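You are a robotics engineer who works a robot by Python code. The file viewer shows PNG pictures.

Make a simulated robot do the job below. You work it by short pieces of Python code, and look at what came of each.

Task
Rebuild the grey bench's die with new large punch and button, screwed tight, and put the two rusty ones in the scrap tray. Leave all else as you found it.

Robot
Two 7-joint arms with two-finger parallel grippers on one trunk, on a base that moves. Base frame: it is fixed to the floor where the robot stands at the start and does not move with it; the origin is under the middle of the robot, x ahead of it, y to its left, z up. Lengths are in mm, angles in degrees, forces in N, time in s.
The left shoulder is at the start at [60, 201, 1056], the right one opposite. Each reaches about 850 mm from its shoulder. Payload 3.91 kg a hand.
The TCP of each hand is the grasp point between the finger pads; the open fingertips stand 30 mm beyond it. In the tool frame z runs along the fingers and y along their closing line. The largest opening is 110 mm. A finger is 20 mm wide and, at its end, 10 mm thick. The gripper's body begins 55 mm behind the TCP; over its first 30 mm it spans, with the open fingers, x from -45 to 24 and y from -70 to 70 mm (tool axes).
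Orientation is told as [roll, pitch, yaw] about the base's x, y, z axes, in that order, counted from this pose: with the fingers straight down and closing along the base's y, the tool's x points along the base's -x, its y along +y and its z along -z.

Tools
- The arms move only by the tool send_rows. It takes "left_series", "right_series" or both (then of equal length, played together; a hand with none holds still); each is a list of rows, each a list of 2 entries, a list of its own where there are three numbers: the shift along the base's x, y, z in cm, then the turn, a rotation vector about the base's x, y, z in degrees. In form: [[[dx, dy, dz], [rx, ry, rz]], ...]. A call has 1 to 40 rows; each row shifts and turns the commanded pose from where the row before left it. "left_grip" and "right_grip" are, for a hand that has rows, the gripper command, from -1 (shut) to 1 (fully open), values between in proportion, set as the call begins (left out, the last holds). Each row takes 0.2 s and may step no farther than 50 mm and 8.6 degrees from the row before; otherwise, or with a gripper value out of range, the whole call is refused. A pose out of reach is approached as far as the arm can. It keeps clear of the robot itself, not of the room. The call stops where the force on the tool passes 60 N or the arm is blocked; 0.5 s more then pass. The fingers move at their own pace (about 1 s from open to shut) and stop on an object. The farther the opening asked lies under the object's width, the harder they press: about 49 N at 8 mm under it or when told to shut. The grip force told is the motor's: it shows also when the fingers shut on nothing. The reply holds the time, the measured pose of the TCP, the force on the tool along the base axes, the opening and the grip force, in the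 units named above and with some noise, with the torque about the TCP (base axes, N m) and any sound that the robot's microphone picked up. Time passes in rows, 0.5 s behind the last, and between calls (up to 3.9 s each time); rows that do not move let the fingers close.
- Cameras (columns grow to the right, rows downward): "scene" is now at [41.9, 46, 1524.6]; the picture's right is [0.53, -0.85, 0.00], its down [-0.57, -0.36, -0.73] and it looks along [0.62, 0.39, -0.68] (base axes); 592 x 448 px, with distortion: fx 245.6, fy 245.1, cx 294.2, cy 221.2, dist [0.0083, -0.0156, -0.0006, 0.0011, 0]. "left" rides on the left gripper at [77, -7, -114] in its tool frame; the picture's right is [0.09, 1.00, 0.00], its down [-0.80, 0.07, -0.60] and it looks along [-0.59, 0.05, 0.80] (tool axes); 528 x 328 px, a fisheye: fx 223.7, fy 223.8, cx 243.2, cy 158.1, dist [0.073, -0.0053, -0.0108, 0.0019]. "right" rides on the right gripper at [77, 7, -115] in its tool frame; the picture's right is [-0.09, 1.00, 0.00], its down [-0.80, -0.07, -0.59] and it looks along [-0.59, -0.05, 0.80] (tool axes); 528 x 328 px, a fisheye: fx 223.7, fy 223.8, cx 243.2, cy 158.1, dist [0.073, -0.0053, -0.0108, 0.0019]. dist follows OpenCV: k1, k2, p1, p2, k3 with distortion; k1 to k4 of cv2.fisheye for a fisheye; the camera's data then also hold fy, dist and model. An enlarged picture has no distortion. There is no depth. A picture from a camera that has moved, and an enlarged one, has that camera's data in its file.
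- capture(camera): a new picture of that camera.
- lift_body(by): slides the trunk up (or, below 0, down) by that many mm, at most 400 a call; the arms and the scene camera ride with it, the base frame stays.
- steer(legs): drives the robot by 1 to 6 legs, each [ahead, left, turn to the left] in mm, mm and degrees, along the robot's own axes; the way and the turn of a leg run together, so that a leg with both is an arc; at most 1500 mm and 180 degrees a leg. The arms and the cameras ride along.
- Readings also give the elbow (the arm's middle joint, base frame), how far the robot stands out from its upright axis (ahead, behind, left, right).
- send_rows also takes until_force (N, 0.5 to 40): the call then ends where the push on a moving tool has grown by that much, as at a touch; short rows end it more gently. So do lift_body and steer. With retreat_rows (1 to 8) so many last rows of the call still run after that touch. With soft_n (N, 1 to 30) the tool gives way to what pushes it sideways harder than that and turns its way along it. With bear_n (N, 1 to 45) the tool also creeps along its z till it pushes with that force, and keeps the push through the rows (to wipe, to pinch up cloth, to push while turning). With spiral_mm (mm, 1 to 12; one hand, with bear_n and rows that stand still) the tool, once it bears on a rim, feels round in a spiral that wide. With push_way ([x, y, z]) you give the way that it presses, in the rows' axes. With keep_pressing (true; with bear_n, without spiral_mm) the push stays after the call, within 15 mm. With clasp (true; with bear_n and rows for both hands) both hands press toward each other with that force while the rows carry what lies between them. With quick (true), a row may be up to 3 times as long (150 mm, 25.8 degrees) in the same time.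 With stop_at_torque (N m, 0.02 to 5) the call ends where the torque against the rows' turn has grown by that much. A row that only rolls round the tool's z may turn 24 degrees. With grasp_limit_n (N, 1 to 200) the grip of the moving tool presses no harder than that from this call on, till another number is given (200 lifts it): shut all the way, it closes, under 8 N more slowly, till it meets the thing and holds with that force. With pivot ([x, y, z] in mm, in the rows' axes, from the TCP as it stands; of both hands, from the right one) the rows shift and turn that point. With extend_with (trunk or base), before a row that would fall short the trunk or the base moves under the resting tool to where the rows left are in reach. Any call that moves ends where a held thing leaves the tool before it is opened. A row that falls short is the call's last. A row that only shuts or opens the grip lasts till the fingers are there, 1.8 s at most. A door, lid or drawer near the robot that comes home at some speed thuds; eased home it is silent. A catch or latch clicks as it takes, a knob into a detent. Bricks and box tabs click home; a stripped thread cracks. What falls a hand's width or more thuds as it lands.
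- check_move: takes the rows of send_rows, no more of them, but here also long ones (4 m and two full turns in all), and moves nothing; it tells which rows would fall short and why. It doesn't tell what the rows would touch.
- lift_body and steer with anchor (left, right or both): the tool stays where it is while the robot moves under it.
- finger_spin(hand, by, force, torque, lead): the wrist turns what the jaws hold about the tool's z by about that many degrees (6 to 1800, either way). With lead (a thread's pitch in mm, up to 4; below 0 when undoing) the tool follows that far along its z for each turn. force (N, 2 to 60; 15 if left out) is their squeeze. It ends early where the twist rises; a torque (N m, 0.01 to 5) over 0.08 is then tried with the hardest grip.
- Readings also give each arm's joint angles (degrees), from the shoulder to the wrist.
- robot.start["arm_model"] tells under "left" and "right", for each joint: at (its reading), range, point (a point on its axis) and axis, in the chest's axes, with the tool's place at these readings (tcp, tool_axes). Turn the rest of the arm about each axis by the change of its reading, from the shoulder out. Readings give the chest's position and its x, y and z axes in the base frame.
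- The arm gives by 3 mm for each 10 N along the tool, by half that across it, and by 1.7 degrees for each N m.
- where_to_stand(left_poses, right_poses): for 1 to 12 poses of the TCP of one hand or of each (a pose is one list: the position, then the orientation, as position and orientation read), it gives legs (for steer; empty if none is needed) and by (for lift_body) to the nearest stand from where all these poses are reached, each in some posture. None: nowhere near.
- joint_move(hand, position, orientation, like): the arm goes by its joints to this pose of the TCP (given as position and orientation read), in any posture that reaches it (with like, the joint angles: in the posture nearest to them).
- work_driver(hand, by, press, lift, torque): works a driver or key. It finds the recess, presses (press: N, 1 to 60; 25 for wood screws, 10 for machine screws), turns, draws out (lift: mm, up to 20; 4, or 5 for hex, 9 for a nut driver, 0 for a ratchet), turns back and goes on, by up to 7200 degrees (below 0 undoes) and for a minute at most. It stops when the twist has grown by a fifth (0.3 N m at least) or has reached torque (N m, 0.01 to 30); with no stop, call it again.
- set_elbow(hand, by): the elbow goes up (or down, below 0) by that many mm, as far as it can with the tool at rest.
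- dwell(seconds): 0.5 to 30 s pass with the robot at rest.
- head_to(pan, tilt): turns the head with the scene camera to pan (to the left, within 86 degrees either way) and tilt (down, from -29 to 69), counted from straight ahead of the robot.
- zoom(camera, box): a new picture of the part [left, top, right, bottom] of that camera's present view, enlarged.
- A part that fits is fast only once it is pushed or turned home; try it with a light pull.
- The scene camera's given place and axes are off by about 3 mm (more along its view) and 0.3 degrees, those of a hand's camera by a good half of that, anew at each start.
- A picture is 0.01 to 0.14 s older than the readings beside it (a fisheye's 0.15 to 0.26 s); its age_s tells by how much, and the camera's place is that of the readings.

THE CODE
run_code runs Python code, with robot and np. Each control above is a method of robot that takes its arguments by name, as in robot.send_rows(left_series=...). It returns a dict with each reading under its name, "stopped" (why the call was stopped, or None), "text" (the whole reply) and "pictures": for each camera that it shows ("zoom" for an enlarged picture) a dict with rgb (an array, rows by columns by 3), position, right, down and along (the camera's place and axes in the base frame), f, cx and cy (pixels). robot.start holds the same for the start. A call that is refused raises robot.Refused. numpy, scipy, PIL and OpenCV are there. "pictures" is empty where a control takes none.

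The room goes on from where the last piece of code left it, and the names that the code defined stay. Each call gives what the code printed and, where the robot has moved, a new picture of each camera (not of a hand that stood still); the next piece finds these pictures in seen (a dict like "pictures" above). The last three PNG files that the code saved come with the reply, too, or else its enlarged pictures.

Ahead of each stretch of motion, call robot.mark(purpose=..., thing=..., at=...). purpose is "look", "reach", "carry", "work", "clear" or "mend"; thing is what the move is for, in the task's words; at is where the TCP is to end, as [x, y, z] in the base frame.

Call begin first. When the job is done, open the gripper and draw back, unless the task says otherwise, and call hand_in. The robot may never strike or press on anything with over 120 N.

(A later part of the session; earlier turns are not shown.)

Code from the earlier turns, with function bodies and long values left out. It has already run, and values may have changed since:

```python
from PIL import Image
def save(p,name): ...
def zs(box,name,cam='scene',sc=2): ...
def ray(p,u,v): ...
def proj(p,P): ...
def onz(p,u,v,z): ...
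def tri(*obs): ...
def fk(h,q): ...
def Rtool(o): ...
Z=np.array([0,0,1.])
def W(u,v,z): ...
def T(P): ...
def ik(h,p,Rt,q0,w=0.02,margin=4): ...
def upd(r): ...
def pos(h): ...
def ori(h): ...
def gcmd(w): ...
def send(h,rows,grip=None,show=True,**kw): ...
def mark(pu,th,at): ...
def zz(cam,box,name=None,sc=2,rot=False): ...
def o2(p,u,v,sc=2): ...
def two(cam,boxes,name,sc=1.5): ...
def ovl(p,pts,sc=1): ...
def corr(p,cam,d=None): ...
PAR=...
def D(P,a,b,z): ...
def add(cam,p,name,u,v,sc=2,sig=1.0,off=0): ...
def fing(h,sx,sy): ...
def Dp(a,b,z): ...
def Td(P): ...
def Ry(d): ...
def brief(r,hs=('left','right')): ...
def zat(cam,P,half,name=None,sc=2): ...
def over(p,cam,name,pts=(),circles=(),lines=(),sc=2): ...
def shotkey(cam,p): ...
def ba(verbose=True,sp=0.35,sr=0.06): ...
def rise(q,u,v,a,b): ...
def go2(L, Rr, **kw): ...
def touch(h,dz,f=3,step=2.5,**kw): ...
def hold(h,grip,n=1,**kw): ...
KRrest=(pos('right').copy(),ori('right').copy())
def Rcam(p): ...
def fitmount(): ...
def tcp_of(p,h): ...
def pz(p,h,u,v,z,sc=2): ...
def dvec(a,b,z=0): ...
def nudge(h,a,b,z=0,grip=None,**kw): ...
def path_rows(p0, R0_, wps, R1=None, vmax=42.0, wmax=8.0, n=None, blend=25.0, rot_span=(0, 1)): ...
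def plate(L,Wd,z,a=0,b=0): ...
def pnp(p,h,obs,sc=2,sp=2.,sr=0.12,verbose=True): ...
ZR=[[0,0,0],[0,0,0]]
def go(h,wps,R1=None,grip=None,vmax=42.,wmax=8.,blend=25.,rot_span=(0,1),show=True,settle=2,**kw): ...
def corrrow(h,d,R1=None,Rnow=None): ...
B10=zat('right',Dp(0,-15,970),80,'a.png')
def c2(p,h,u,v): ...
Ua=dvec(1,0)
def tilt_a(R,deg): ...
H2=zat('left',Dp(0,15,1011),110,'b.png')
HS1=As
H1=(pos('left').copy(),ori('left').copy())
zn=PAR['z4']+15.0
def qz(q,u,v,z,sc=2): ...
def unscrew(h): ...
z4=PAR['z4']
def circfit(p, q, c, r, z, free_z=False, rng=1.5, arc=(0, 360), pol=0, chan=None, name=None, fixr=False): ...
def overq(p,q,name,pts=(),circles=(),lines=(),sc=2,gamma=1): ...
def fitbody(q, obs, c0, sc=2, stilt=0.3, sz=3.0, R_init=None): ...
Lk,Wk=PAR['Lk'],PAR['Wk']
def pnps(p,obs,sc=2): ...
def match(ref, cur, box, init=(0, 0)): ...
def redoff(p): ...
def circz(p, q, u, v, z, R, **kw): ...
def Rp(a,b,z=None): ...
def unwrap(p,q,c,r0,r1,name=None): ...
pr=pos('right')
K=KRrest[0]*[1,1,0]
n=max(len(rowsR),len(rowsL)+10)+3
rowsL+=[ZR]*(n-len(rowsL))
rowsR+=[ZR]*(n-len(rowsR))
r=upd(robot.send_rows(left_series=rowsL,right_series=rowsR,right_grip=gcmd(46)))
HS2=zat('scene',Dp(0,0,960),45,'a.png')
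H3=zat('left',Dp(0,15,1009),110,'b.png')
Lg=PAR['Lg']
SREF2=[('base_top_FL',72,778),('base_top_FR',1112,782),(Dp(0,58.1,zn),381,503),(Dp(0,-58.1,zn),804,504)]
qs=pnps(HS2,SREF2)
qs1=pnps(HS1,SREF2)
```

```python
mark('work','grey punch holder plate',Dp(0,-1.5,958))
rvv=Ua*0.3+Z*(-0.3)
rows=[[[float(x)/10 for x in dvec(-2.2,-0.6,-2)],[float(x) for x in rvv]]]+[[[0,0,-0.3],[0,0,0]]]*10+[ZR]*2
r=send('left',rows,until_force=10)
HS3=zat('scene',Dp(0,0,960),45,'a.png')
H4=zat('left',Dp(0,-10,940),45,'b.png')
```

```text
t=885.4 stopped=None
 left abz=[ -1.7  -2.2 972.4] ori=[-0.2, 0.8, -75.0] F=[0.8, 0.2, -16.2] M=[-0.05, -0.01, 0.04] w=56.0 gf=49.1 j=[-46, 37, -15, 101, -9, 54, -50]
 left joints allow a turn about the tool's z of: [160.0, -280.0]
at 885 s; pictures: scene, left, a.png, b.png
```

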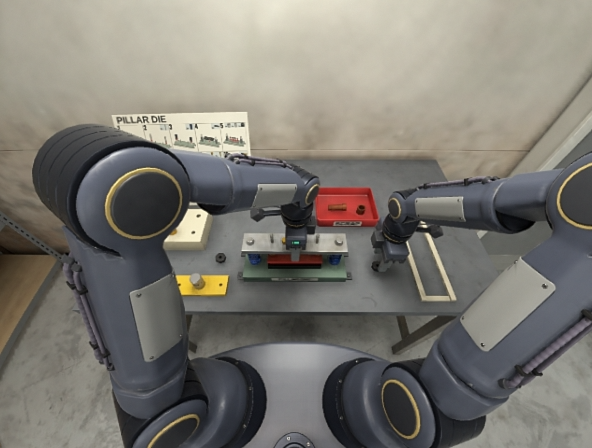

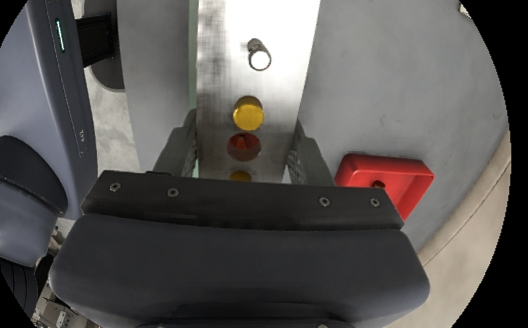

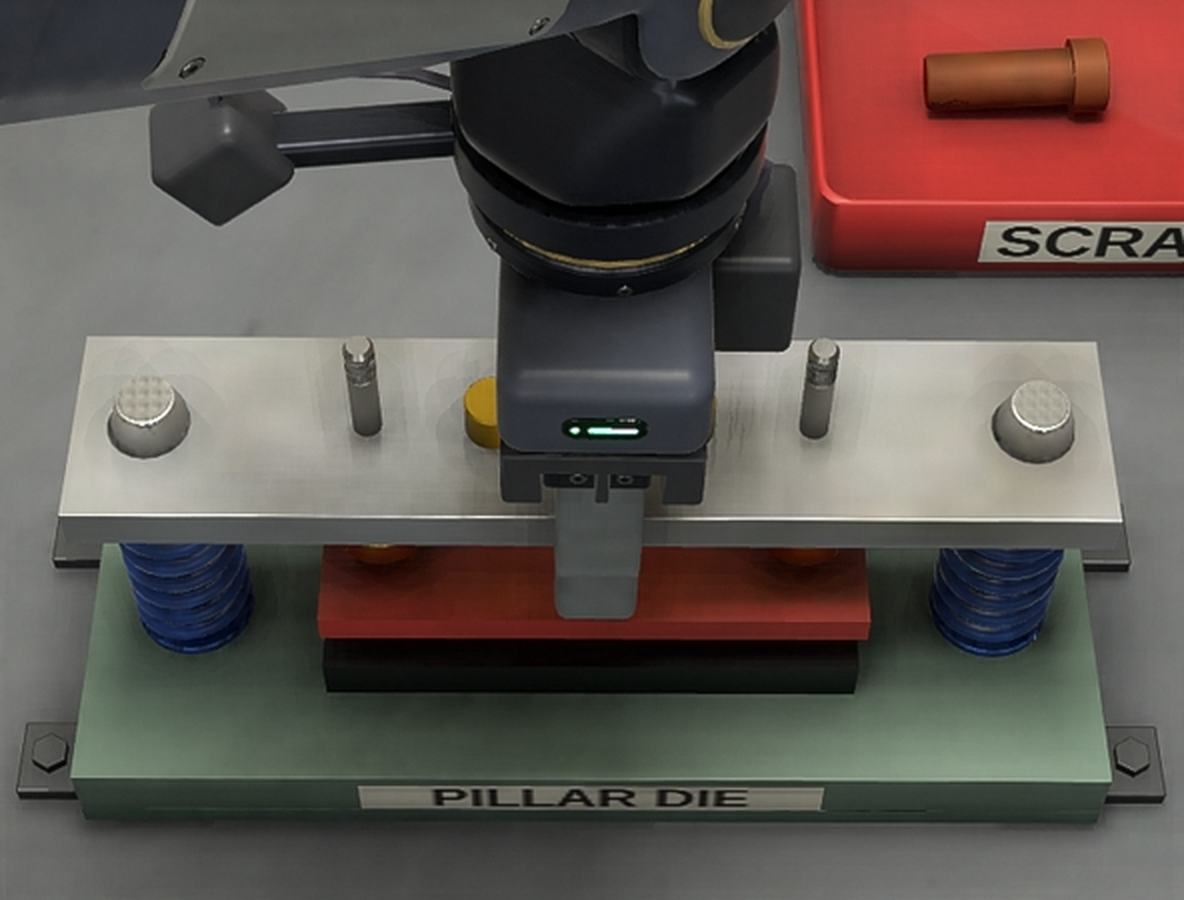

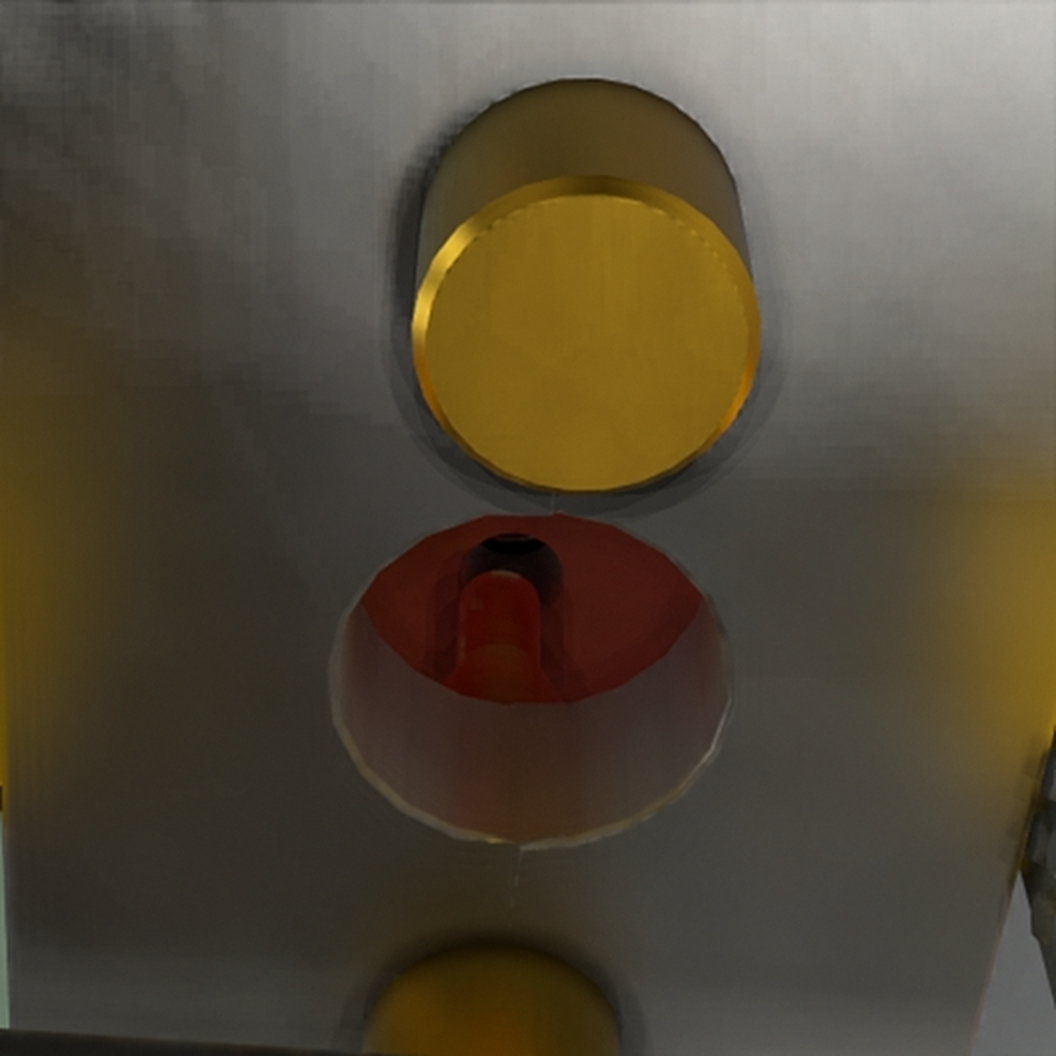

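```python
qs=pnps(HS3,SREF2[:2]+[('pillarL',146,399),('pillarR',1042,404)])
c,rv=fitbody(qs,[((Wk,Lg,0),87,337),((Wk,-Lg,0),1096,342),((-Wk,Lg,0),58,516),((-Wk,-Lg,0),1122,521),((0,115.2,0),149,425),((0,-115.2,0),1034,429),((0,58.1,36),357,347),((0,-58.1,36),823,349)],Dp(0,0,973),stilt=.5,sz=2)
q=corr(H4,'left')
hole=qz(q,513,578,z4); print('hole',Td(hole))
for zt in (921,922.5,924): print(zt,Td(qz(q,500,603,zt))-Td(hole))
Image.fromarray((255*(H4['rgb'][230:380,170:350]/255.)**.5).astype(np.uint8)).resize((1080,900),Image.LANCZOS).save('a.png')
```

```text
scene fit [-0.23, -0.36, -0.17, 0.01, -0.0, -0.04] 0.8
body [-0.93, 0.84, 973.8] rot(a,b,z) [-0.2, 0.01, -0.18] res 0.9
hole [  0.3 -26.  917.9]
921 [-0.9 -0.4  3.1]
922.5 [-1.   0.5  4.6]
924 [-1.1  1.4  6.1]
at 885 s; pictures: a.png
```

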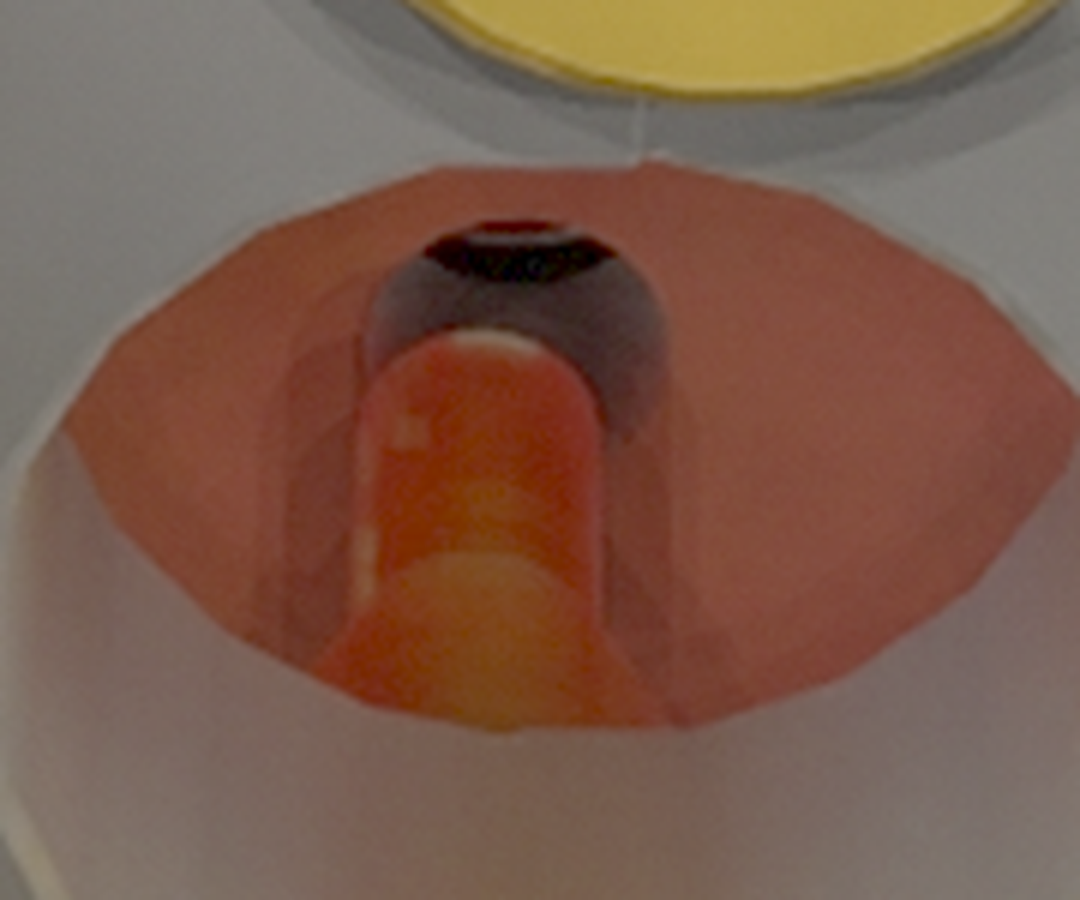

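```python
rows=[[[float(x)/10 for x in dvec(0.8,-1.6,-0.5)],[0,0,0.15]],ZR]+[[[0,0,-0.15],[0,0,0]]]*13
r=send('left',rows,until_force=12)
r=upd(robot.dwell(seconds=0.5)); brief(r,('left',))
HS4=zat('scene',Dp(0,0,960),45,'a.png')
H5=zat('left',Dp(0,-10,940),60,'b.png')
```

```text
t=889.0 stopped=stopped in row 15 (left hand): the force on the tool changed by as much as was asked; the commanded pose now lies on the row's line, as far along as the tool got
 left abz=[  0.4  -2.4 958.9] ori=[-0.2, 0.9, -75.2] F=[0.0, -0.5, -14.1] M=[-0.1, -0.04, -0.02] w=56.0 gf=48.8 j=[-45, 38, -15, 102, -9, 52, -50]
 left joints allow a turn about the tool's z of: [160.0, -280.0] | stopped in row 15 (left hand): the force on the tool changed by as much as was asked; the commanded pose now lies on the row's line, as far along as the tool got
t=889.5 stopped=None
 left abz=[  0.4  -2.4 958.9] ori=[-0.2, 0.9, -75.2] F=[-0.6, 0.5, -13.8] M=[-0.01, -0.01, 0.01] w=56.0 gf=48.6 j=[-45, 38, -15, 102, -9, 52, -50]
at 889 s; pictures: scene, left, a.png, b.png
```

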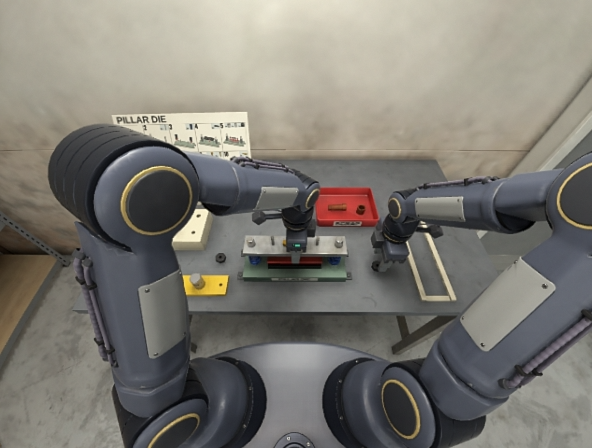

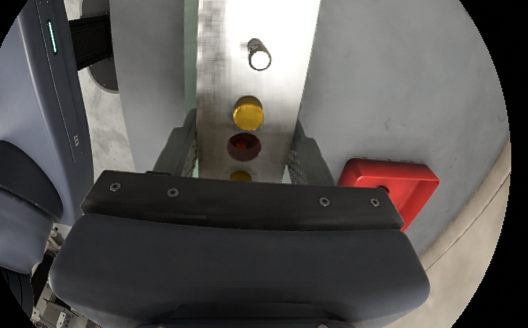

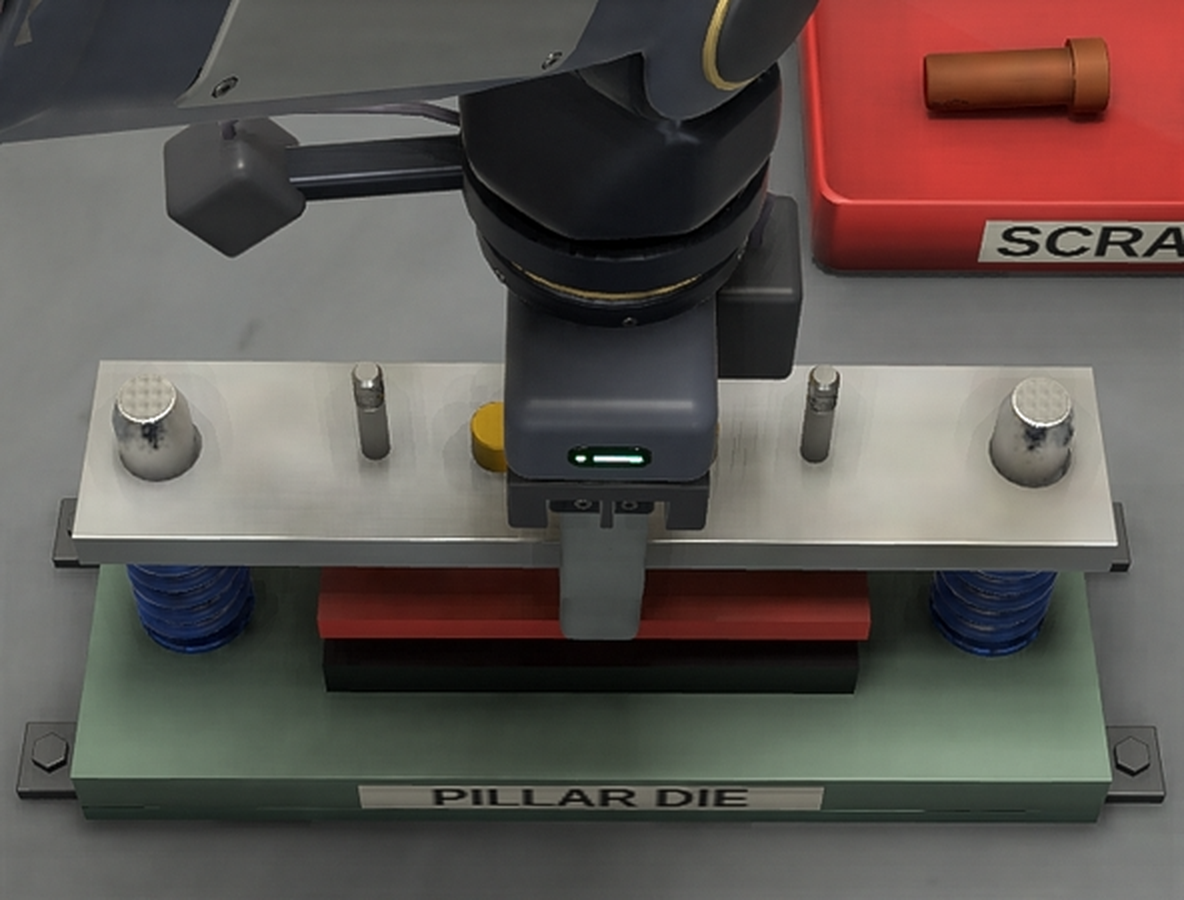

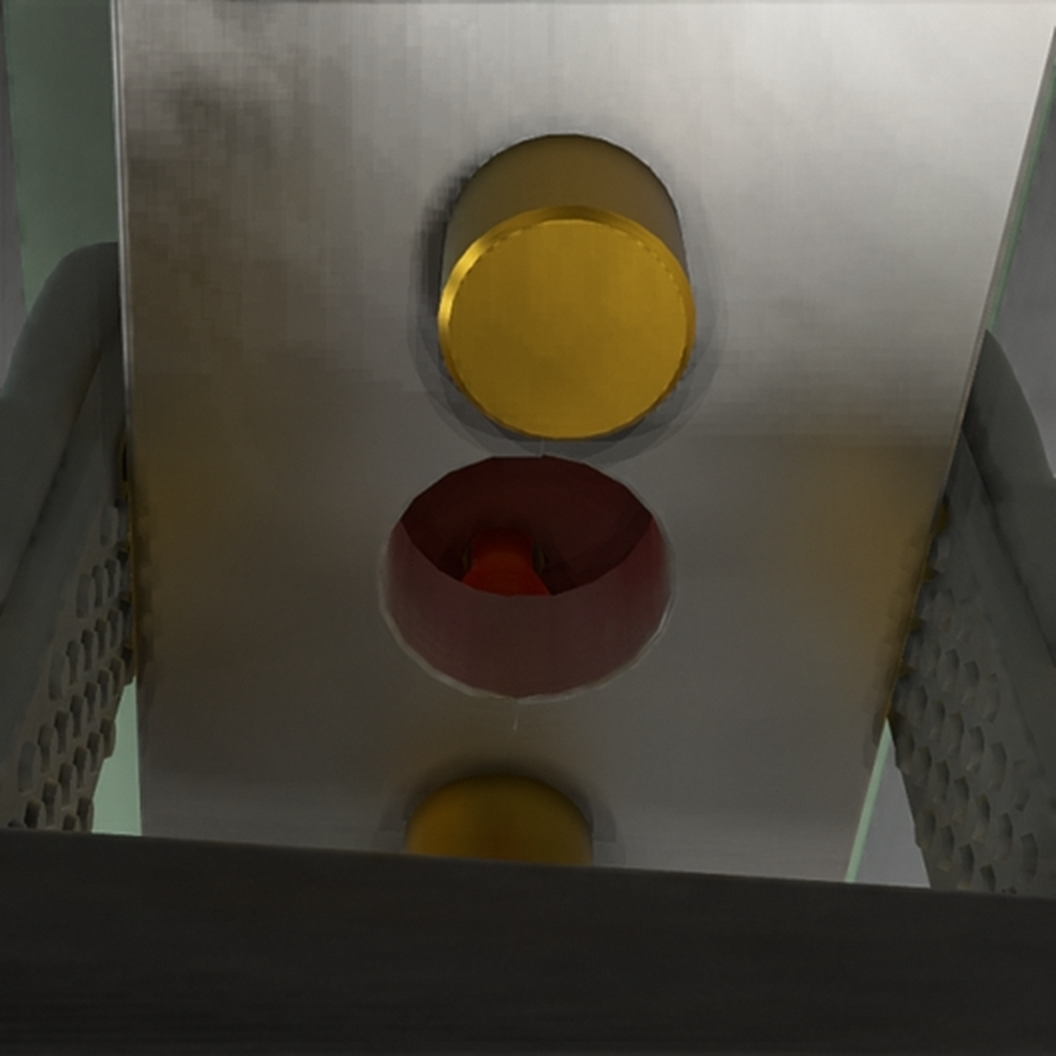

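```python
send('left',[[[0,0,-0.18],[0,0,0]]]*2)
mark('clear','grey punch holder plate',Dp(0,0,1040))
hold('left',74,show=False)
NP=Dp(79.4,370.5,0)
mark('reach','new large punch',NP+Z*935)
p0=pos('left')
go('left',[p0+Z*88,NP+Z*1040,NP+Z*965],Ry(-90),blend=25)
HS5=zat('scene',Dp(0,0,960),45,'a.png')
P1=zat('left',NP+Z*910+dvec(10,-5),75,'b.png')
```

```text
t=890.0 stopped=None
 left abz=[  0.3  -2.4 958.9] ori=[-0.2, 0.9, -75.1] F=[-1.7, 3.4, -2.8] M=[0.02, -0.04, -0.01] w=56.0 gf=49.2 j=[-45, 38, -15, 101, -9, 52, -50]
 left joints allow a turn about the tool's z of: [160.0, -280.0]
t=895.5 stopped=None
 left abz=[ 77.2 369.9 959.9] ori=[-0.1, -0.1, -74.7] F=[0.1, -0.7, 0.7] M=[0.02, 0.02, -0.02] w=73.8 gf=0.1 j=[-2, 29, -26, 90, -7, 56, -106]
 left joints allow a turn about the tool's z of: [80.0, -330.0]
at 895 s; pictures: scene, left, a.png, b.png
```

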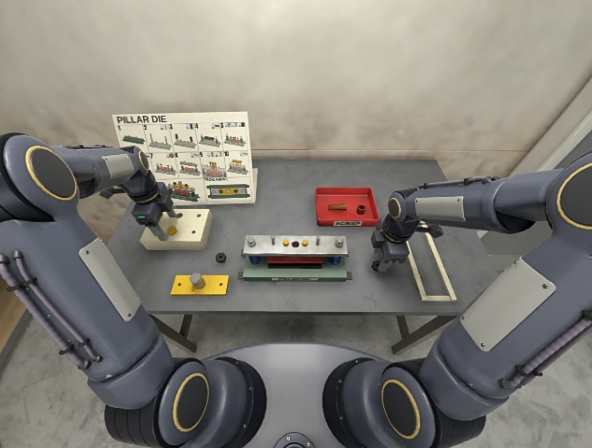

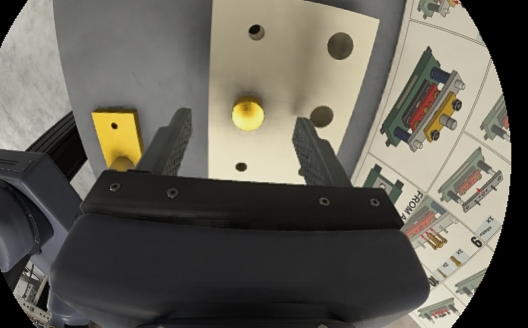

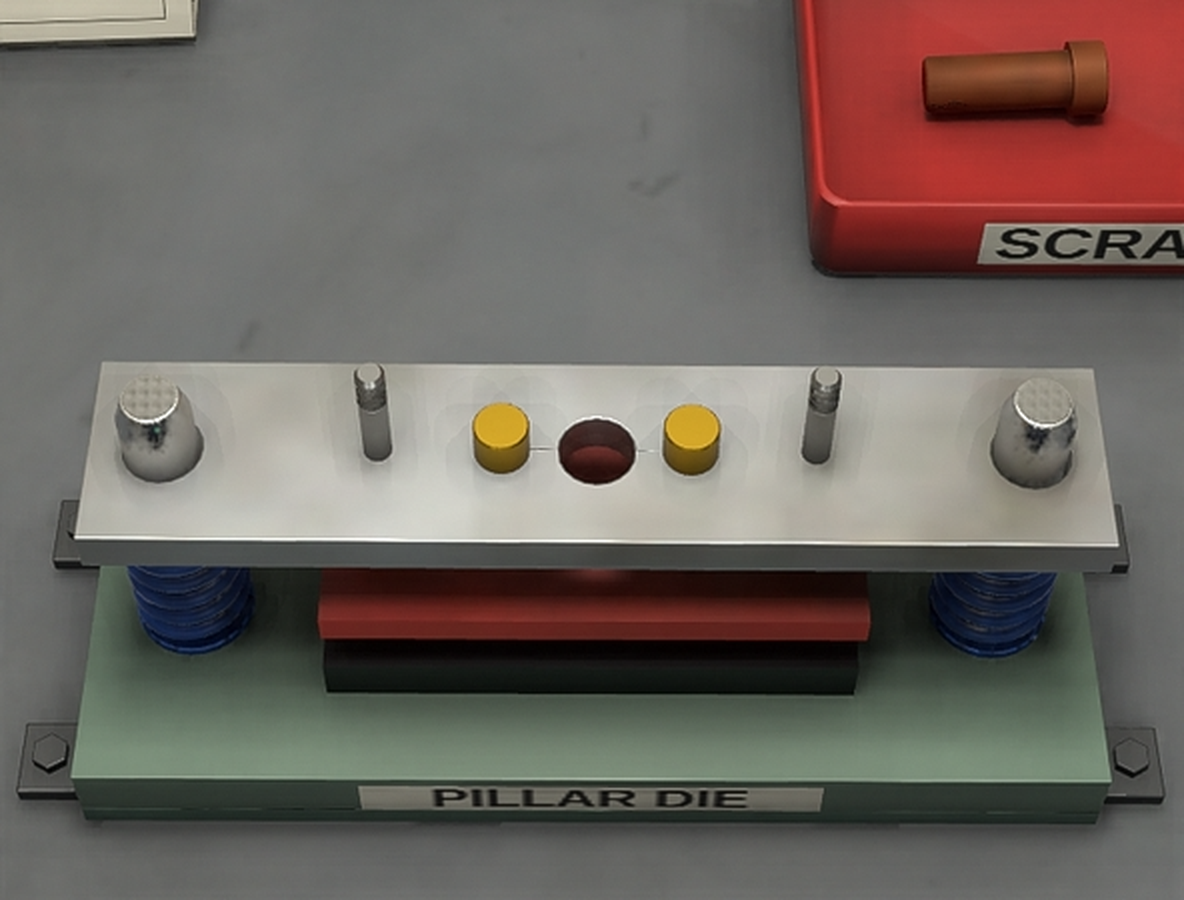

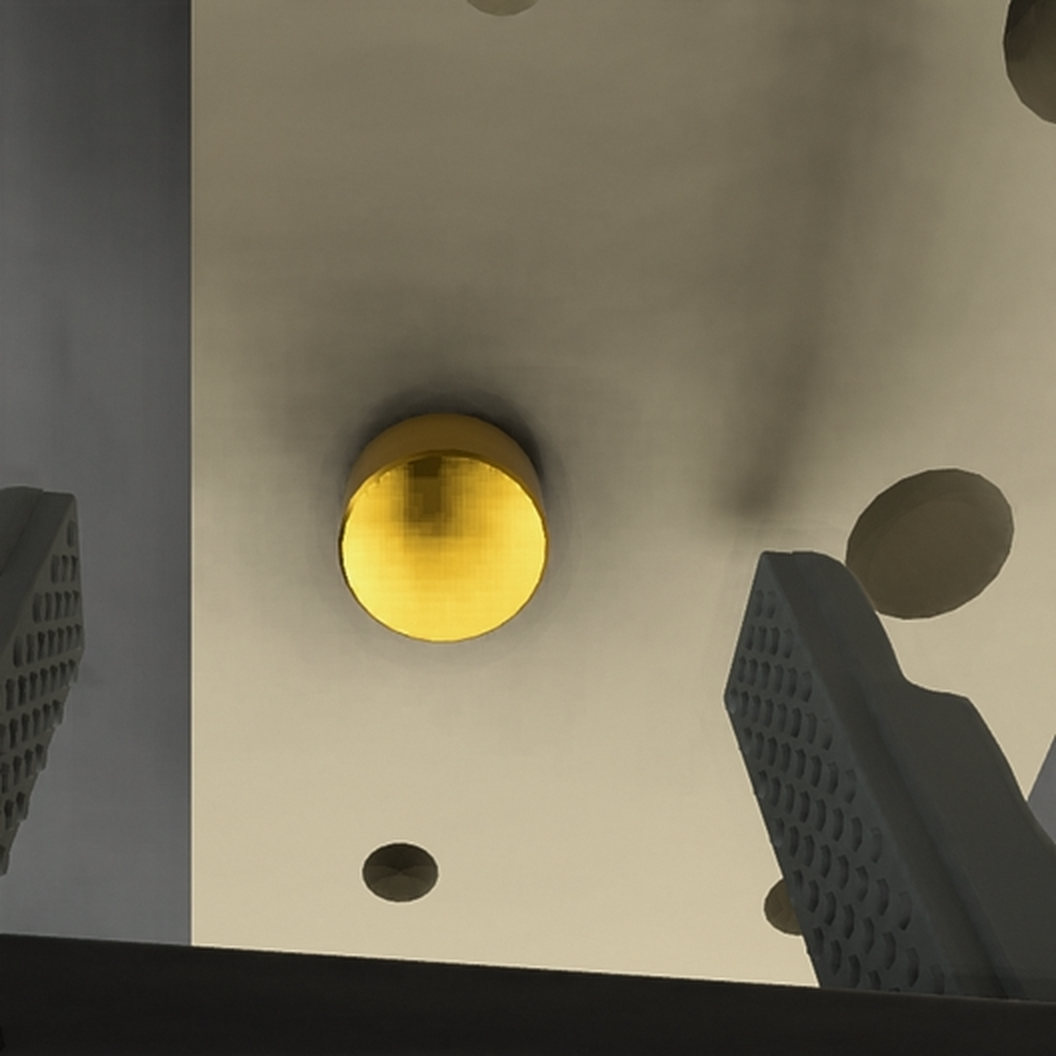

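```python
qs=pnps(HS5,SREF2[:2]+[('pillarL',149,400),('pillarR',1043,405)])
cH,rvH=fitbody(qs,[((Wk,Lg,0),102,362),((Wk,-Lg,0),1093,369),((-Wk,Lg,0),75,539),((-Wk,-Lg,0),1119,546),((0,0,0),597,451),((0,58.1,36),369,374),((0,-58.1,36),826,378)],Dp(0,0,960.4),stilt=.2,sz=.5)
q=corr(P1,'left'); tc=tcp_of(P1,'left'); print('tcp',Td(tc))
for z in (912.5,914.5):
    c,rr,e=circfit(P1,q,qz(q,443,548,z),13,z,rng=1.2); print(Td(c),rr,e,'small hole',Td(qz(q,400,872,z-12.5)))
tq,_,q10=pnp(B10,'right',[('studR',491,196),(Dp(0,0,972.9),561,675),(Dp(0,-25.2,972.9),540,479),(Dp(0,25.2,972.9),579,846)],verbose=False)
print(circfit(B10,q10,Dp(0,0,0),13,972.9,rng=1.2)[1:])
```

```text
scene fit [-0.58, -0.46, -0.24, 0.01, 0.0, -0.04] 0.9
body [0.1, -0.6, 960.4] rot(a,b,z) [-0.02, -0.05, -0.17] res 0.8
tcp [ 76.8 370.6 960.8]
[ 80.4 367.9 912.5] 12.58950166277966 0.042487275641011735 small hole [ 80.4 306.1 900. ]
[ 80.3 368.8 914.5] 12.433350470233348 0.033299574307837254 small hole [ 80.2 307.8 902. ]
(np.float64(13.01712780878151), 0.05867092442681443)
at 895 s; pictures: none, as the robot has not moved
```

```python
d=Dp(80.3,368.7,934.3)-tc
go('left',[pos('left')+d*[1,1,.3],pos('left')+d],Ry(-90),vmax=10,grip=38,settle=1)
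P2=zat('left',NP+Z*910,60,'a.png')
q=corr(P2,'left'); tc=tcp_of(P2,'left'); c,rr,e=circfit(P2,q,Dp(80.3,368.7,0),12.5,913.7,rng=2.5); print(Td(c),rr,e,Td(tc))
```

```text
t=896.9 stopped=None
 left abz=[ 79.4 369.8 934.8] ori=[0.1, -0.1, -74.7] F=[-0.1, -0.1, 0.2] M=[-0.02, -0.02, 0.01] w=37.7 gf=0.1 j=[-1, 31, -25, 90, -6, 52, -106]
 left joints allow a turn about the tool's z of: [80.0, -330.0]
[ 80.  370.7 913.7] 12.485693305879945 0.0448719655258456 [ 79.9 370.5 935.5]
at 897 s; pictures: scene, left, a.png
```

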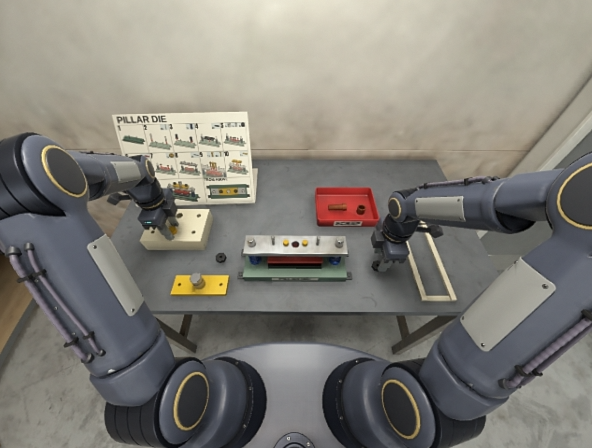

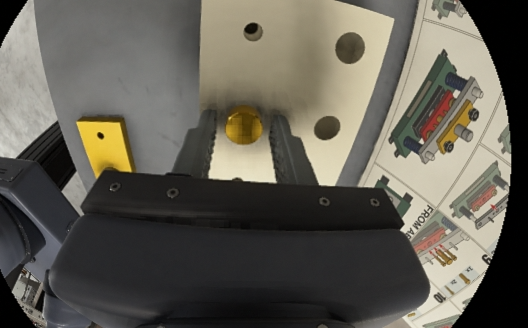

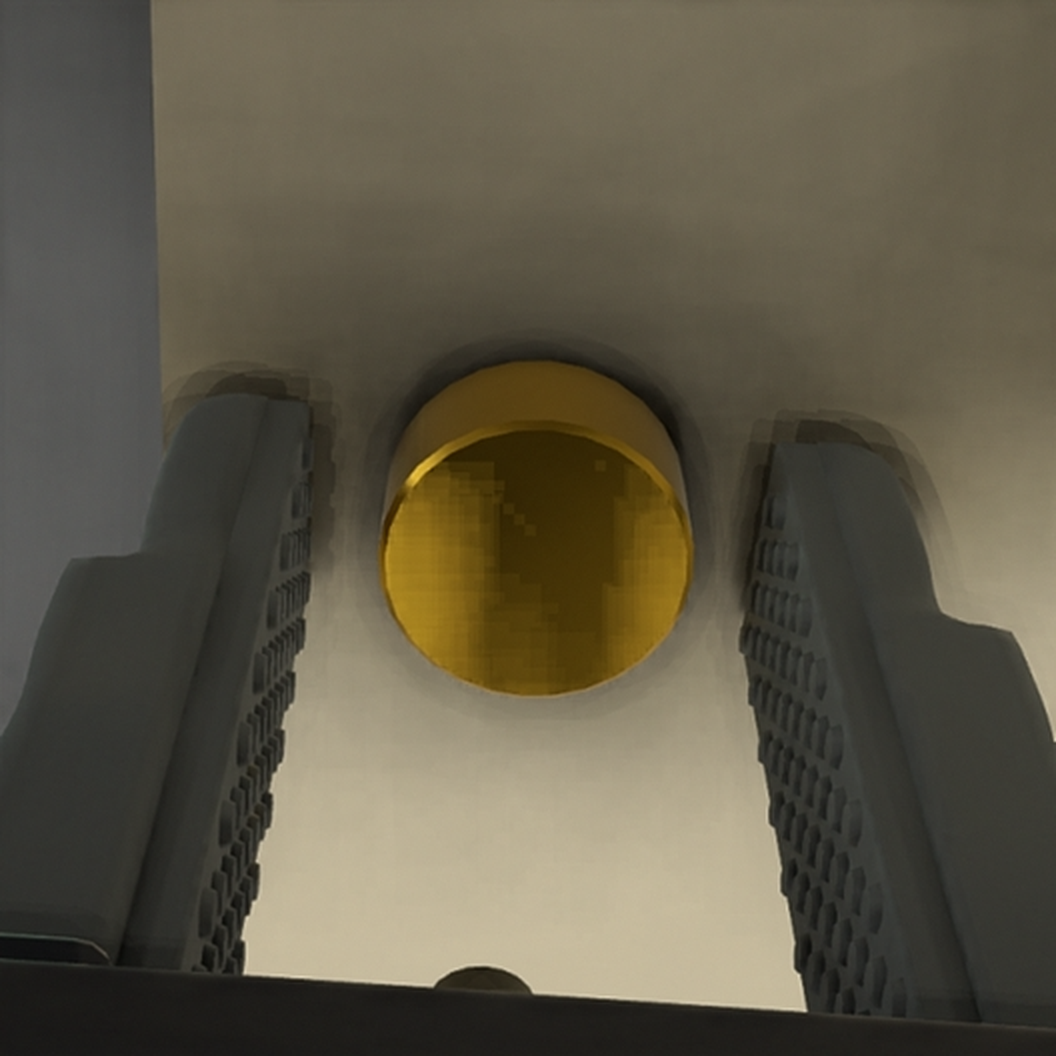

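```python
send('left',[[[0,0,-0.08],[0,0,0]],ZR,ZR],grip=0)
mark('carry','new large punch',Dp(0,-0.6,994))
r=go('left',[pos('left')+Z*60],None,vmax=12,settle=0,until_force=10)
if not r['stopped']:
    p0=pos('left')
    go('left',[p0+Z*70,Dp(75,20,1072),Dp(0,-0.6,1072),Dp(0,-0.6,1052)],Ry(-90),blend=35,settle=3)
    P3=zat('left',Dp(0,15,965),95,'a.png')
    PS1=zat('scene',Dp(0,0,975),24,'b.png')
```

```text
t=898.5 stopped=None
 left abz=[ 79.7 369.1 934.4] ori=[0.1, -0.1, -74.7] F=[-0.5, 0.7, -0.5] M=[0.0, -0.04, 0.0] w=25.0 gf=49.1 j=[-1, 31, -25, 90, -6, 52, -106]
 left joints allow a turn about the tool's z of: [80.0, -330.0]
t=901.5 stopped=None
 left abz=[ 81.2 371.3 994. ] ori=[0.1, -0.1, -74.7] F=[-0.2, 0.4, -1.5] M=[0.02, 0.03, -0.03] w=25.0 gf=48.6 j=[-3, 26, -25, 86, -8, 62, -105]
 left joints allow a turn about the tool's z of: [70.0, -330.0]
t=905.7 stopped=None
 left abz=[  -0.5   -3.5 1052. ] ori=[0.3, -0.1, -75.2] F=[0.1, -1.2, -2.2] M=[-0.01, -0.03, -0.03] w=25.0 gf=48.6 j=[-48, 30, -15, 94, -9, 67, -50]
 left joints allow a turn about the tool's z of: [140.0, -280.0]
at 906 s; pictures: scene, left, a.png, b.png
```

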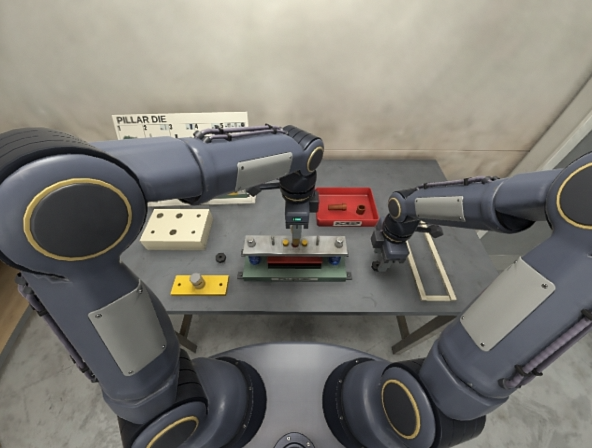

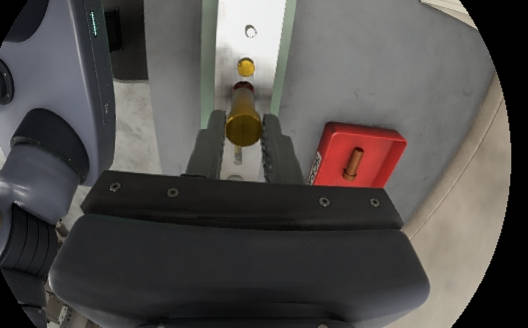

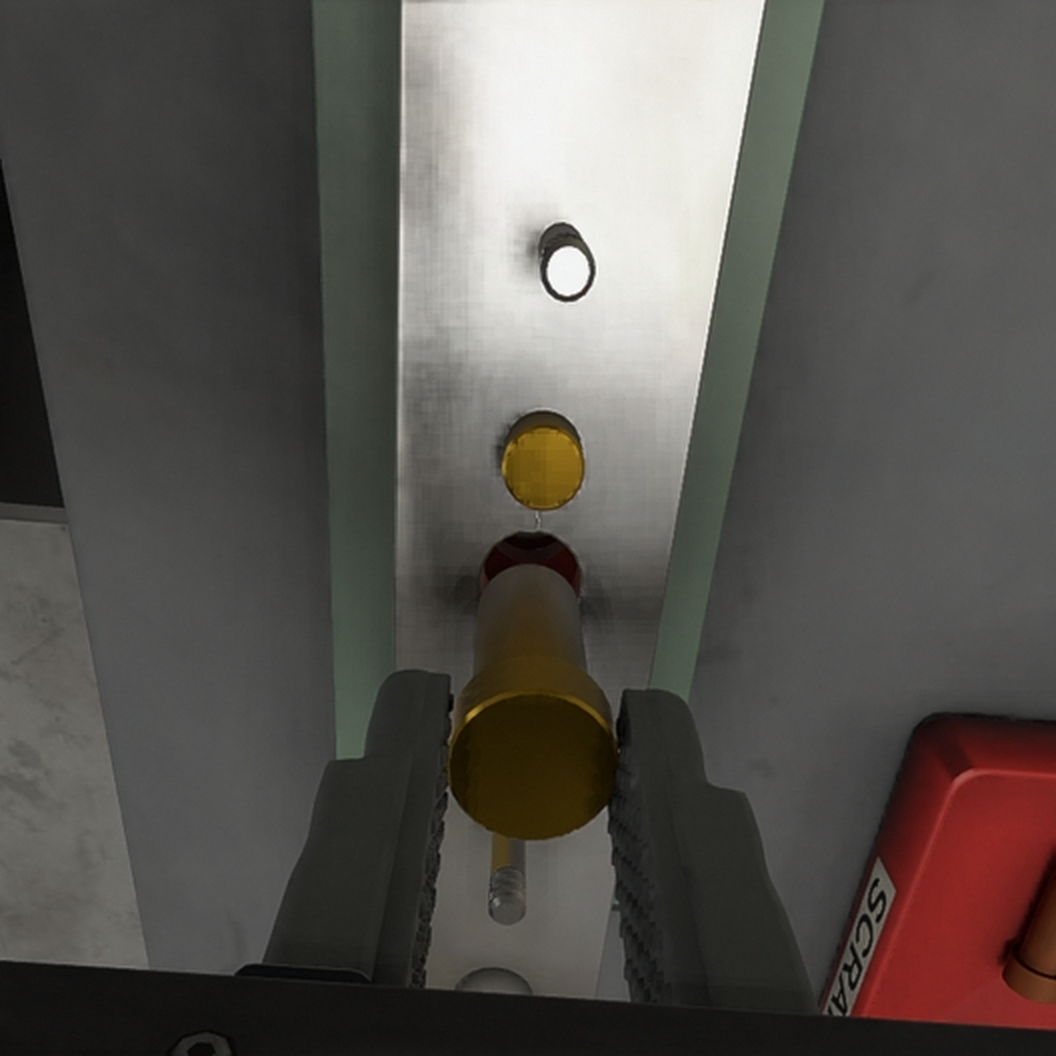

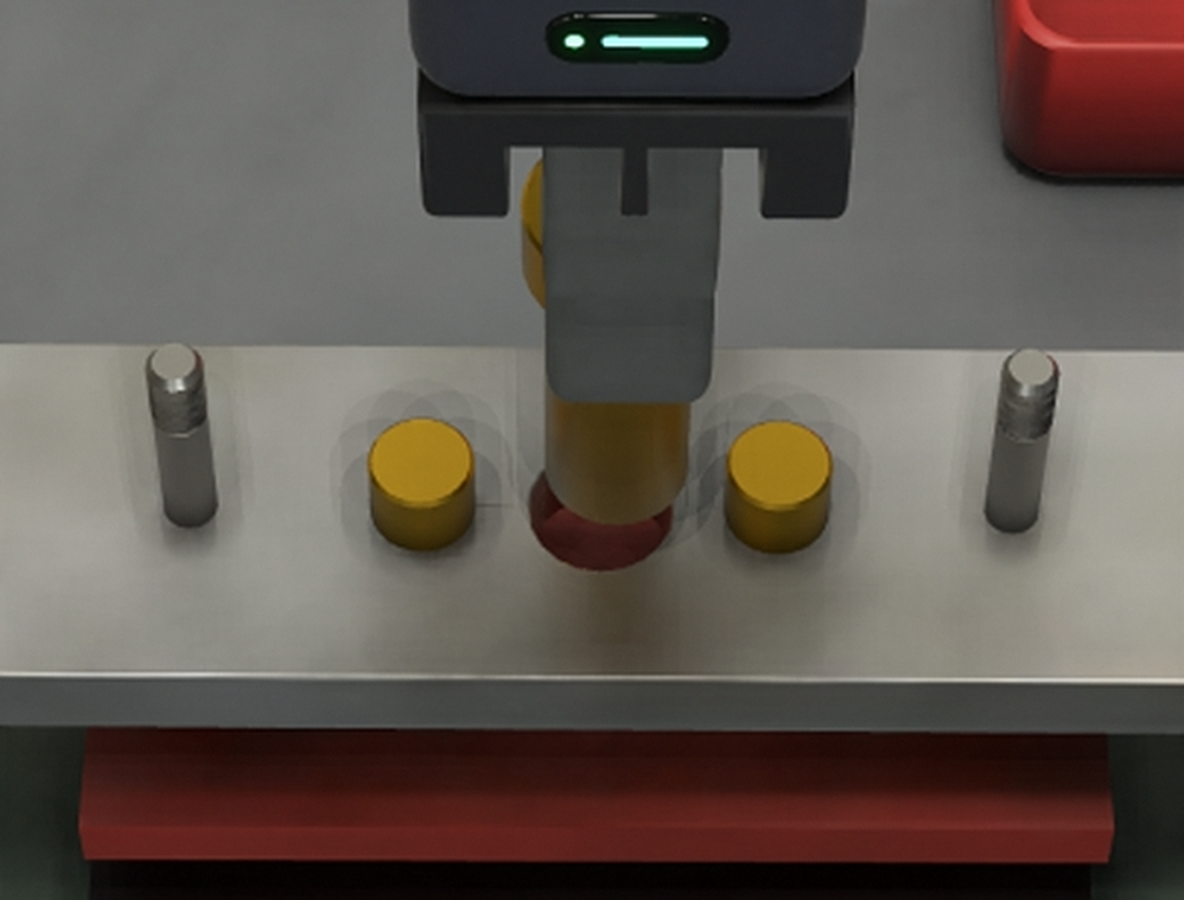

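```python
def Hp(a,b,z): 
    s=np.radians(-0.17); return Dp(0.1+a*np.cos(s)-b*np.sin(s),-0.6+a*np.sin(s)+b*np.cos(s),z)
t,Rt_,q=pnp(P3,'left',[(Hp(0,58.1,996.4),568,271),(Hp(0,-58.1,996.4),507,907),(Hp(0,25.1,972.6),543,468),(Hp(0,0,960.4),531,579)])
qs=pnps(PS1,[(Hp(0,58.1,996.4),175,361),(Hp(0,-58.1,996.4),1031,366),(Hp(0,25.1,972.6),421,462),(Hp(0,-25.1,972.6),780,464),(Hp(0,0,960.4),601,509)])
Pz=zat('left',Dp(0,-2,985),32); qz_=dict(Pz); qz_.update({k:q[k] for k in ('position','right','down','along')})
ch,rh,e=circfit(Pz,qz_,Hp(0,0,0),10.2,960.4,arc=(35,145),rng=1.,fixr=True); print('hole (hand)',np.round(Td(ch),2).tolist(),e)
ch2,rh,e=circfit(PS1,qs,Hp(0,0,0),10.2,960.4,arc=(95,265),rng=1.); print('hole (scene)',np.round(Td(ch2),2).tolist(),rh,e)
for z in (966,967.5,969):
    c1,_,e1=circfit(Pz,qz_,Dp(-0.3,-2.8,0),10,z,arc=(30,150),rng=1.5,fixr=True); c2,_,e2=circfit(PS1,qs,Dp(-0.3,-2.8,0),10,z,arc=(110,250),rng=1.5,fixr=True)
    print(z,np.round(Td(c1),2).tolist(),round(e1,2),np.round(Td(c2),2).tolist(),round(e2,2))
c,rr,e=circfit(P3,q,qz(q,533,766,t[2]-21),12.5,t[2]-21,rng=1.); print('head',Td(c),rr)
overq(Pz,q,'a.png',circles=[(Hp(0,0,960.4),10.2),(c1,10)],gamma=.6)
```

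```text
pnp tcp [0.12, -3.07, 1054.39] ori [0.24, -0.17, -75.08] cam-derived [   1.8   -3.1 1052.4] read [  -0.5   -3.5 1052. ] res 0.3
scene fit [-0.45, -0.06, -0.29, 0.04, -0.01, -0.01] 1.7
hole (hand) [0.27, -0.67, 960.4] 0.08291141260368207
hole (scene) [0.14, -0.53, 960.4] 10.274943292886585 0.06401810125221274
966 [-2.11, -2.61, 966.0] 0.4 [0.63, -3.9, 966.0] 0.24
967.5 [-2.25, -2.15, 967.5] 0.38 [0.04, -4.88, 967.5] 0.29
969 [0.04, -4.55, 969.0] 0.05 [1.67, -3.39, 969.0] 0.2
head [   0.4   -3.9 1033.4] 12.605713972202079
at 906 s; pictures: a.png
```

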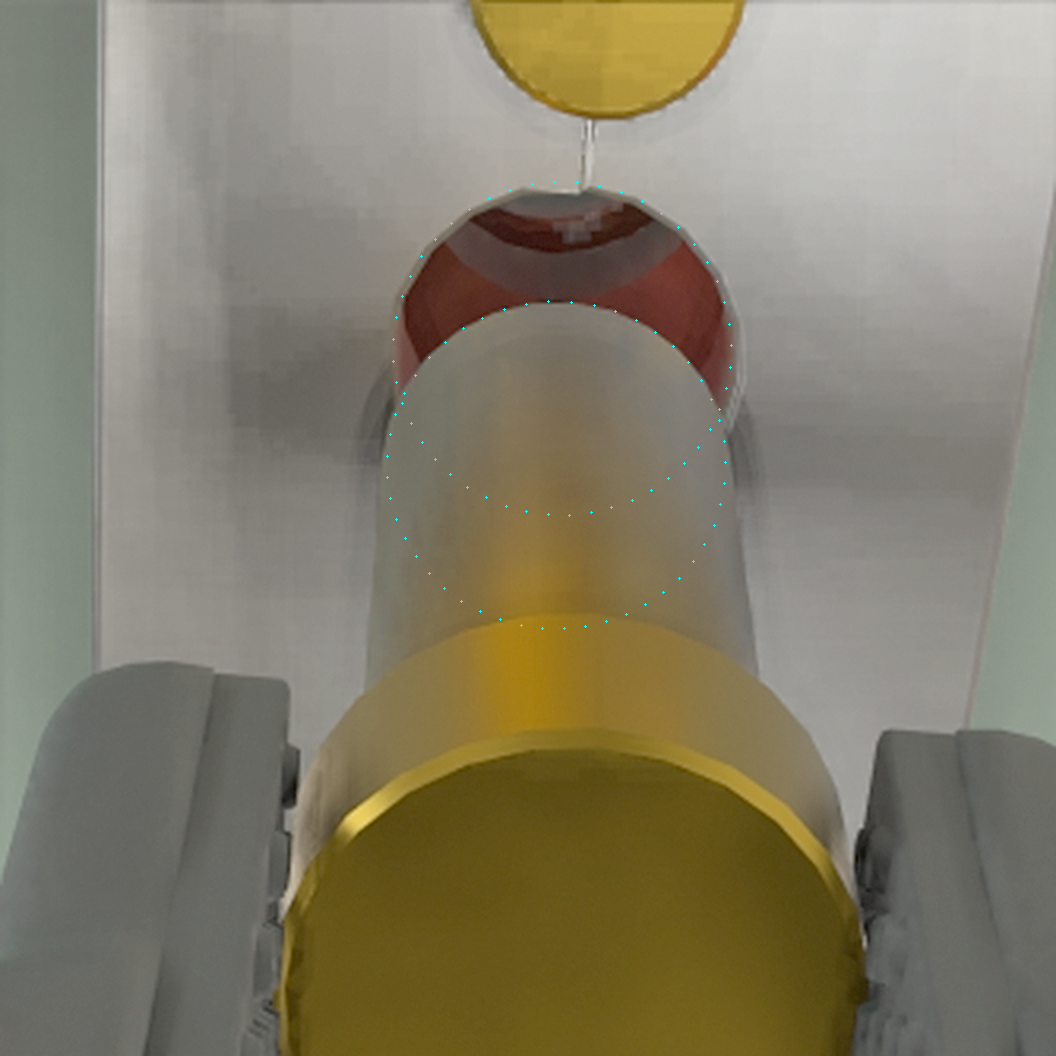

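```python
mark('work','new large punch',Dp(0,-0.6,994))
r=send('left',[corrrow('left',dvec(0.1,2.6,-3)),[[0,0,-0.35],[0,0,0]],[[0,0,-0.25],[0,0,0]],ZR,ZR],until_force=4)
Pz=zat('left',Dp(0,0,975),32,'a.png')
PS2=zat('scene',Dp(0,0,975),24,'b.png')
```

```text
t=906.9 stopped=None
 left abz=[   1.5    1.8 1041.9] ori=[0.3, -0.1, -75.2] F=[0.2, 0.4, -1.4] M=[-0.04, -0.01, -0.02] w=25.0 gf=48.7 j=[-49, 30, -17, 95, -8, 65, -52]
 left joints allow a turn about the tool's z of: [160.0, -280.0]
at 907 s; pictures: scene, left, a.png, b.png
```

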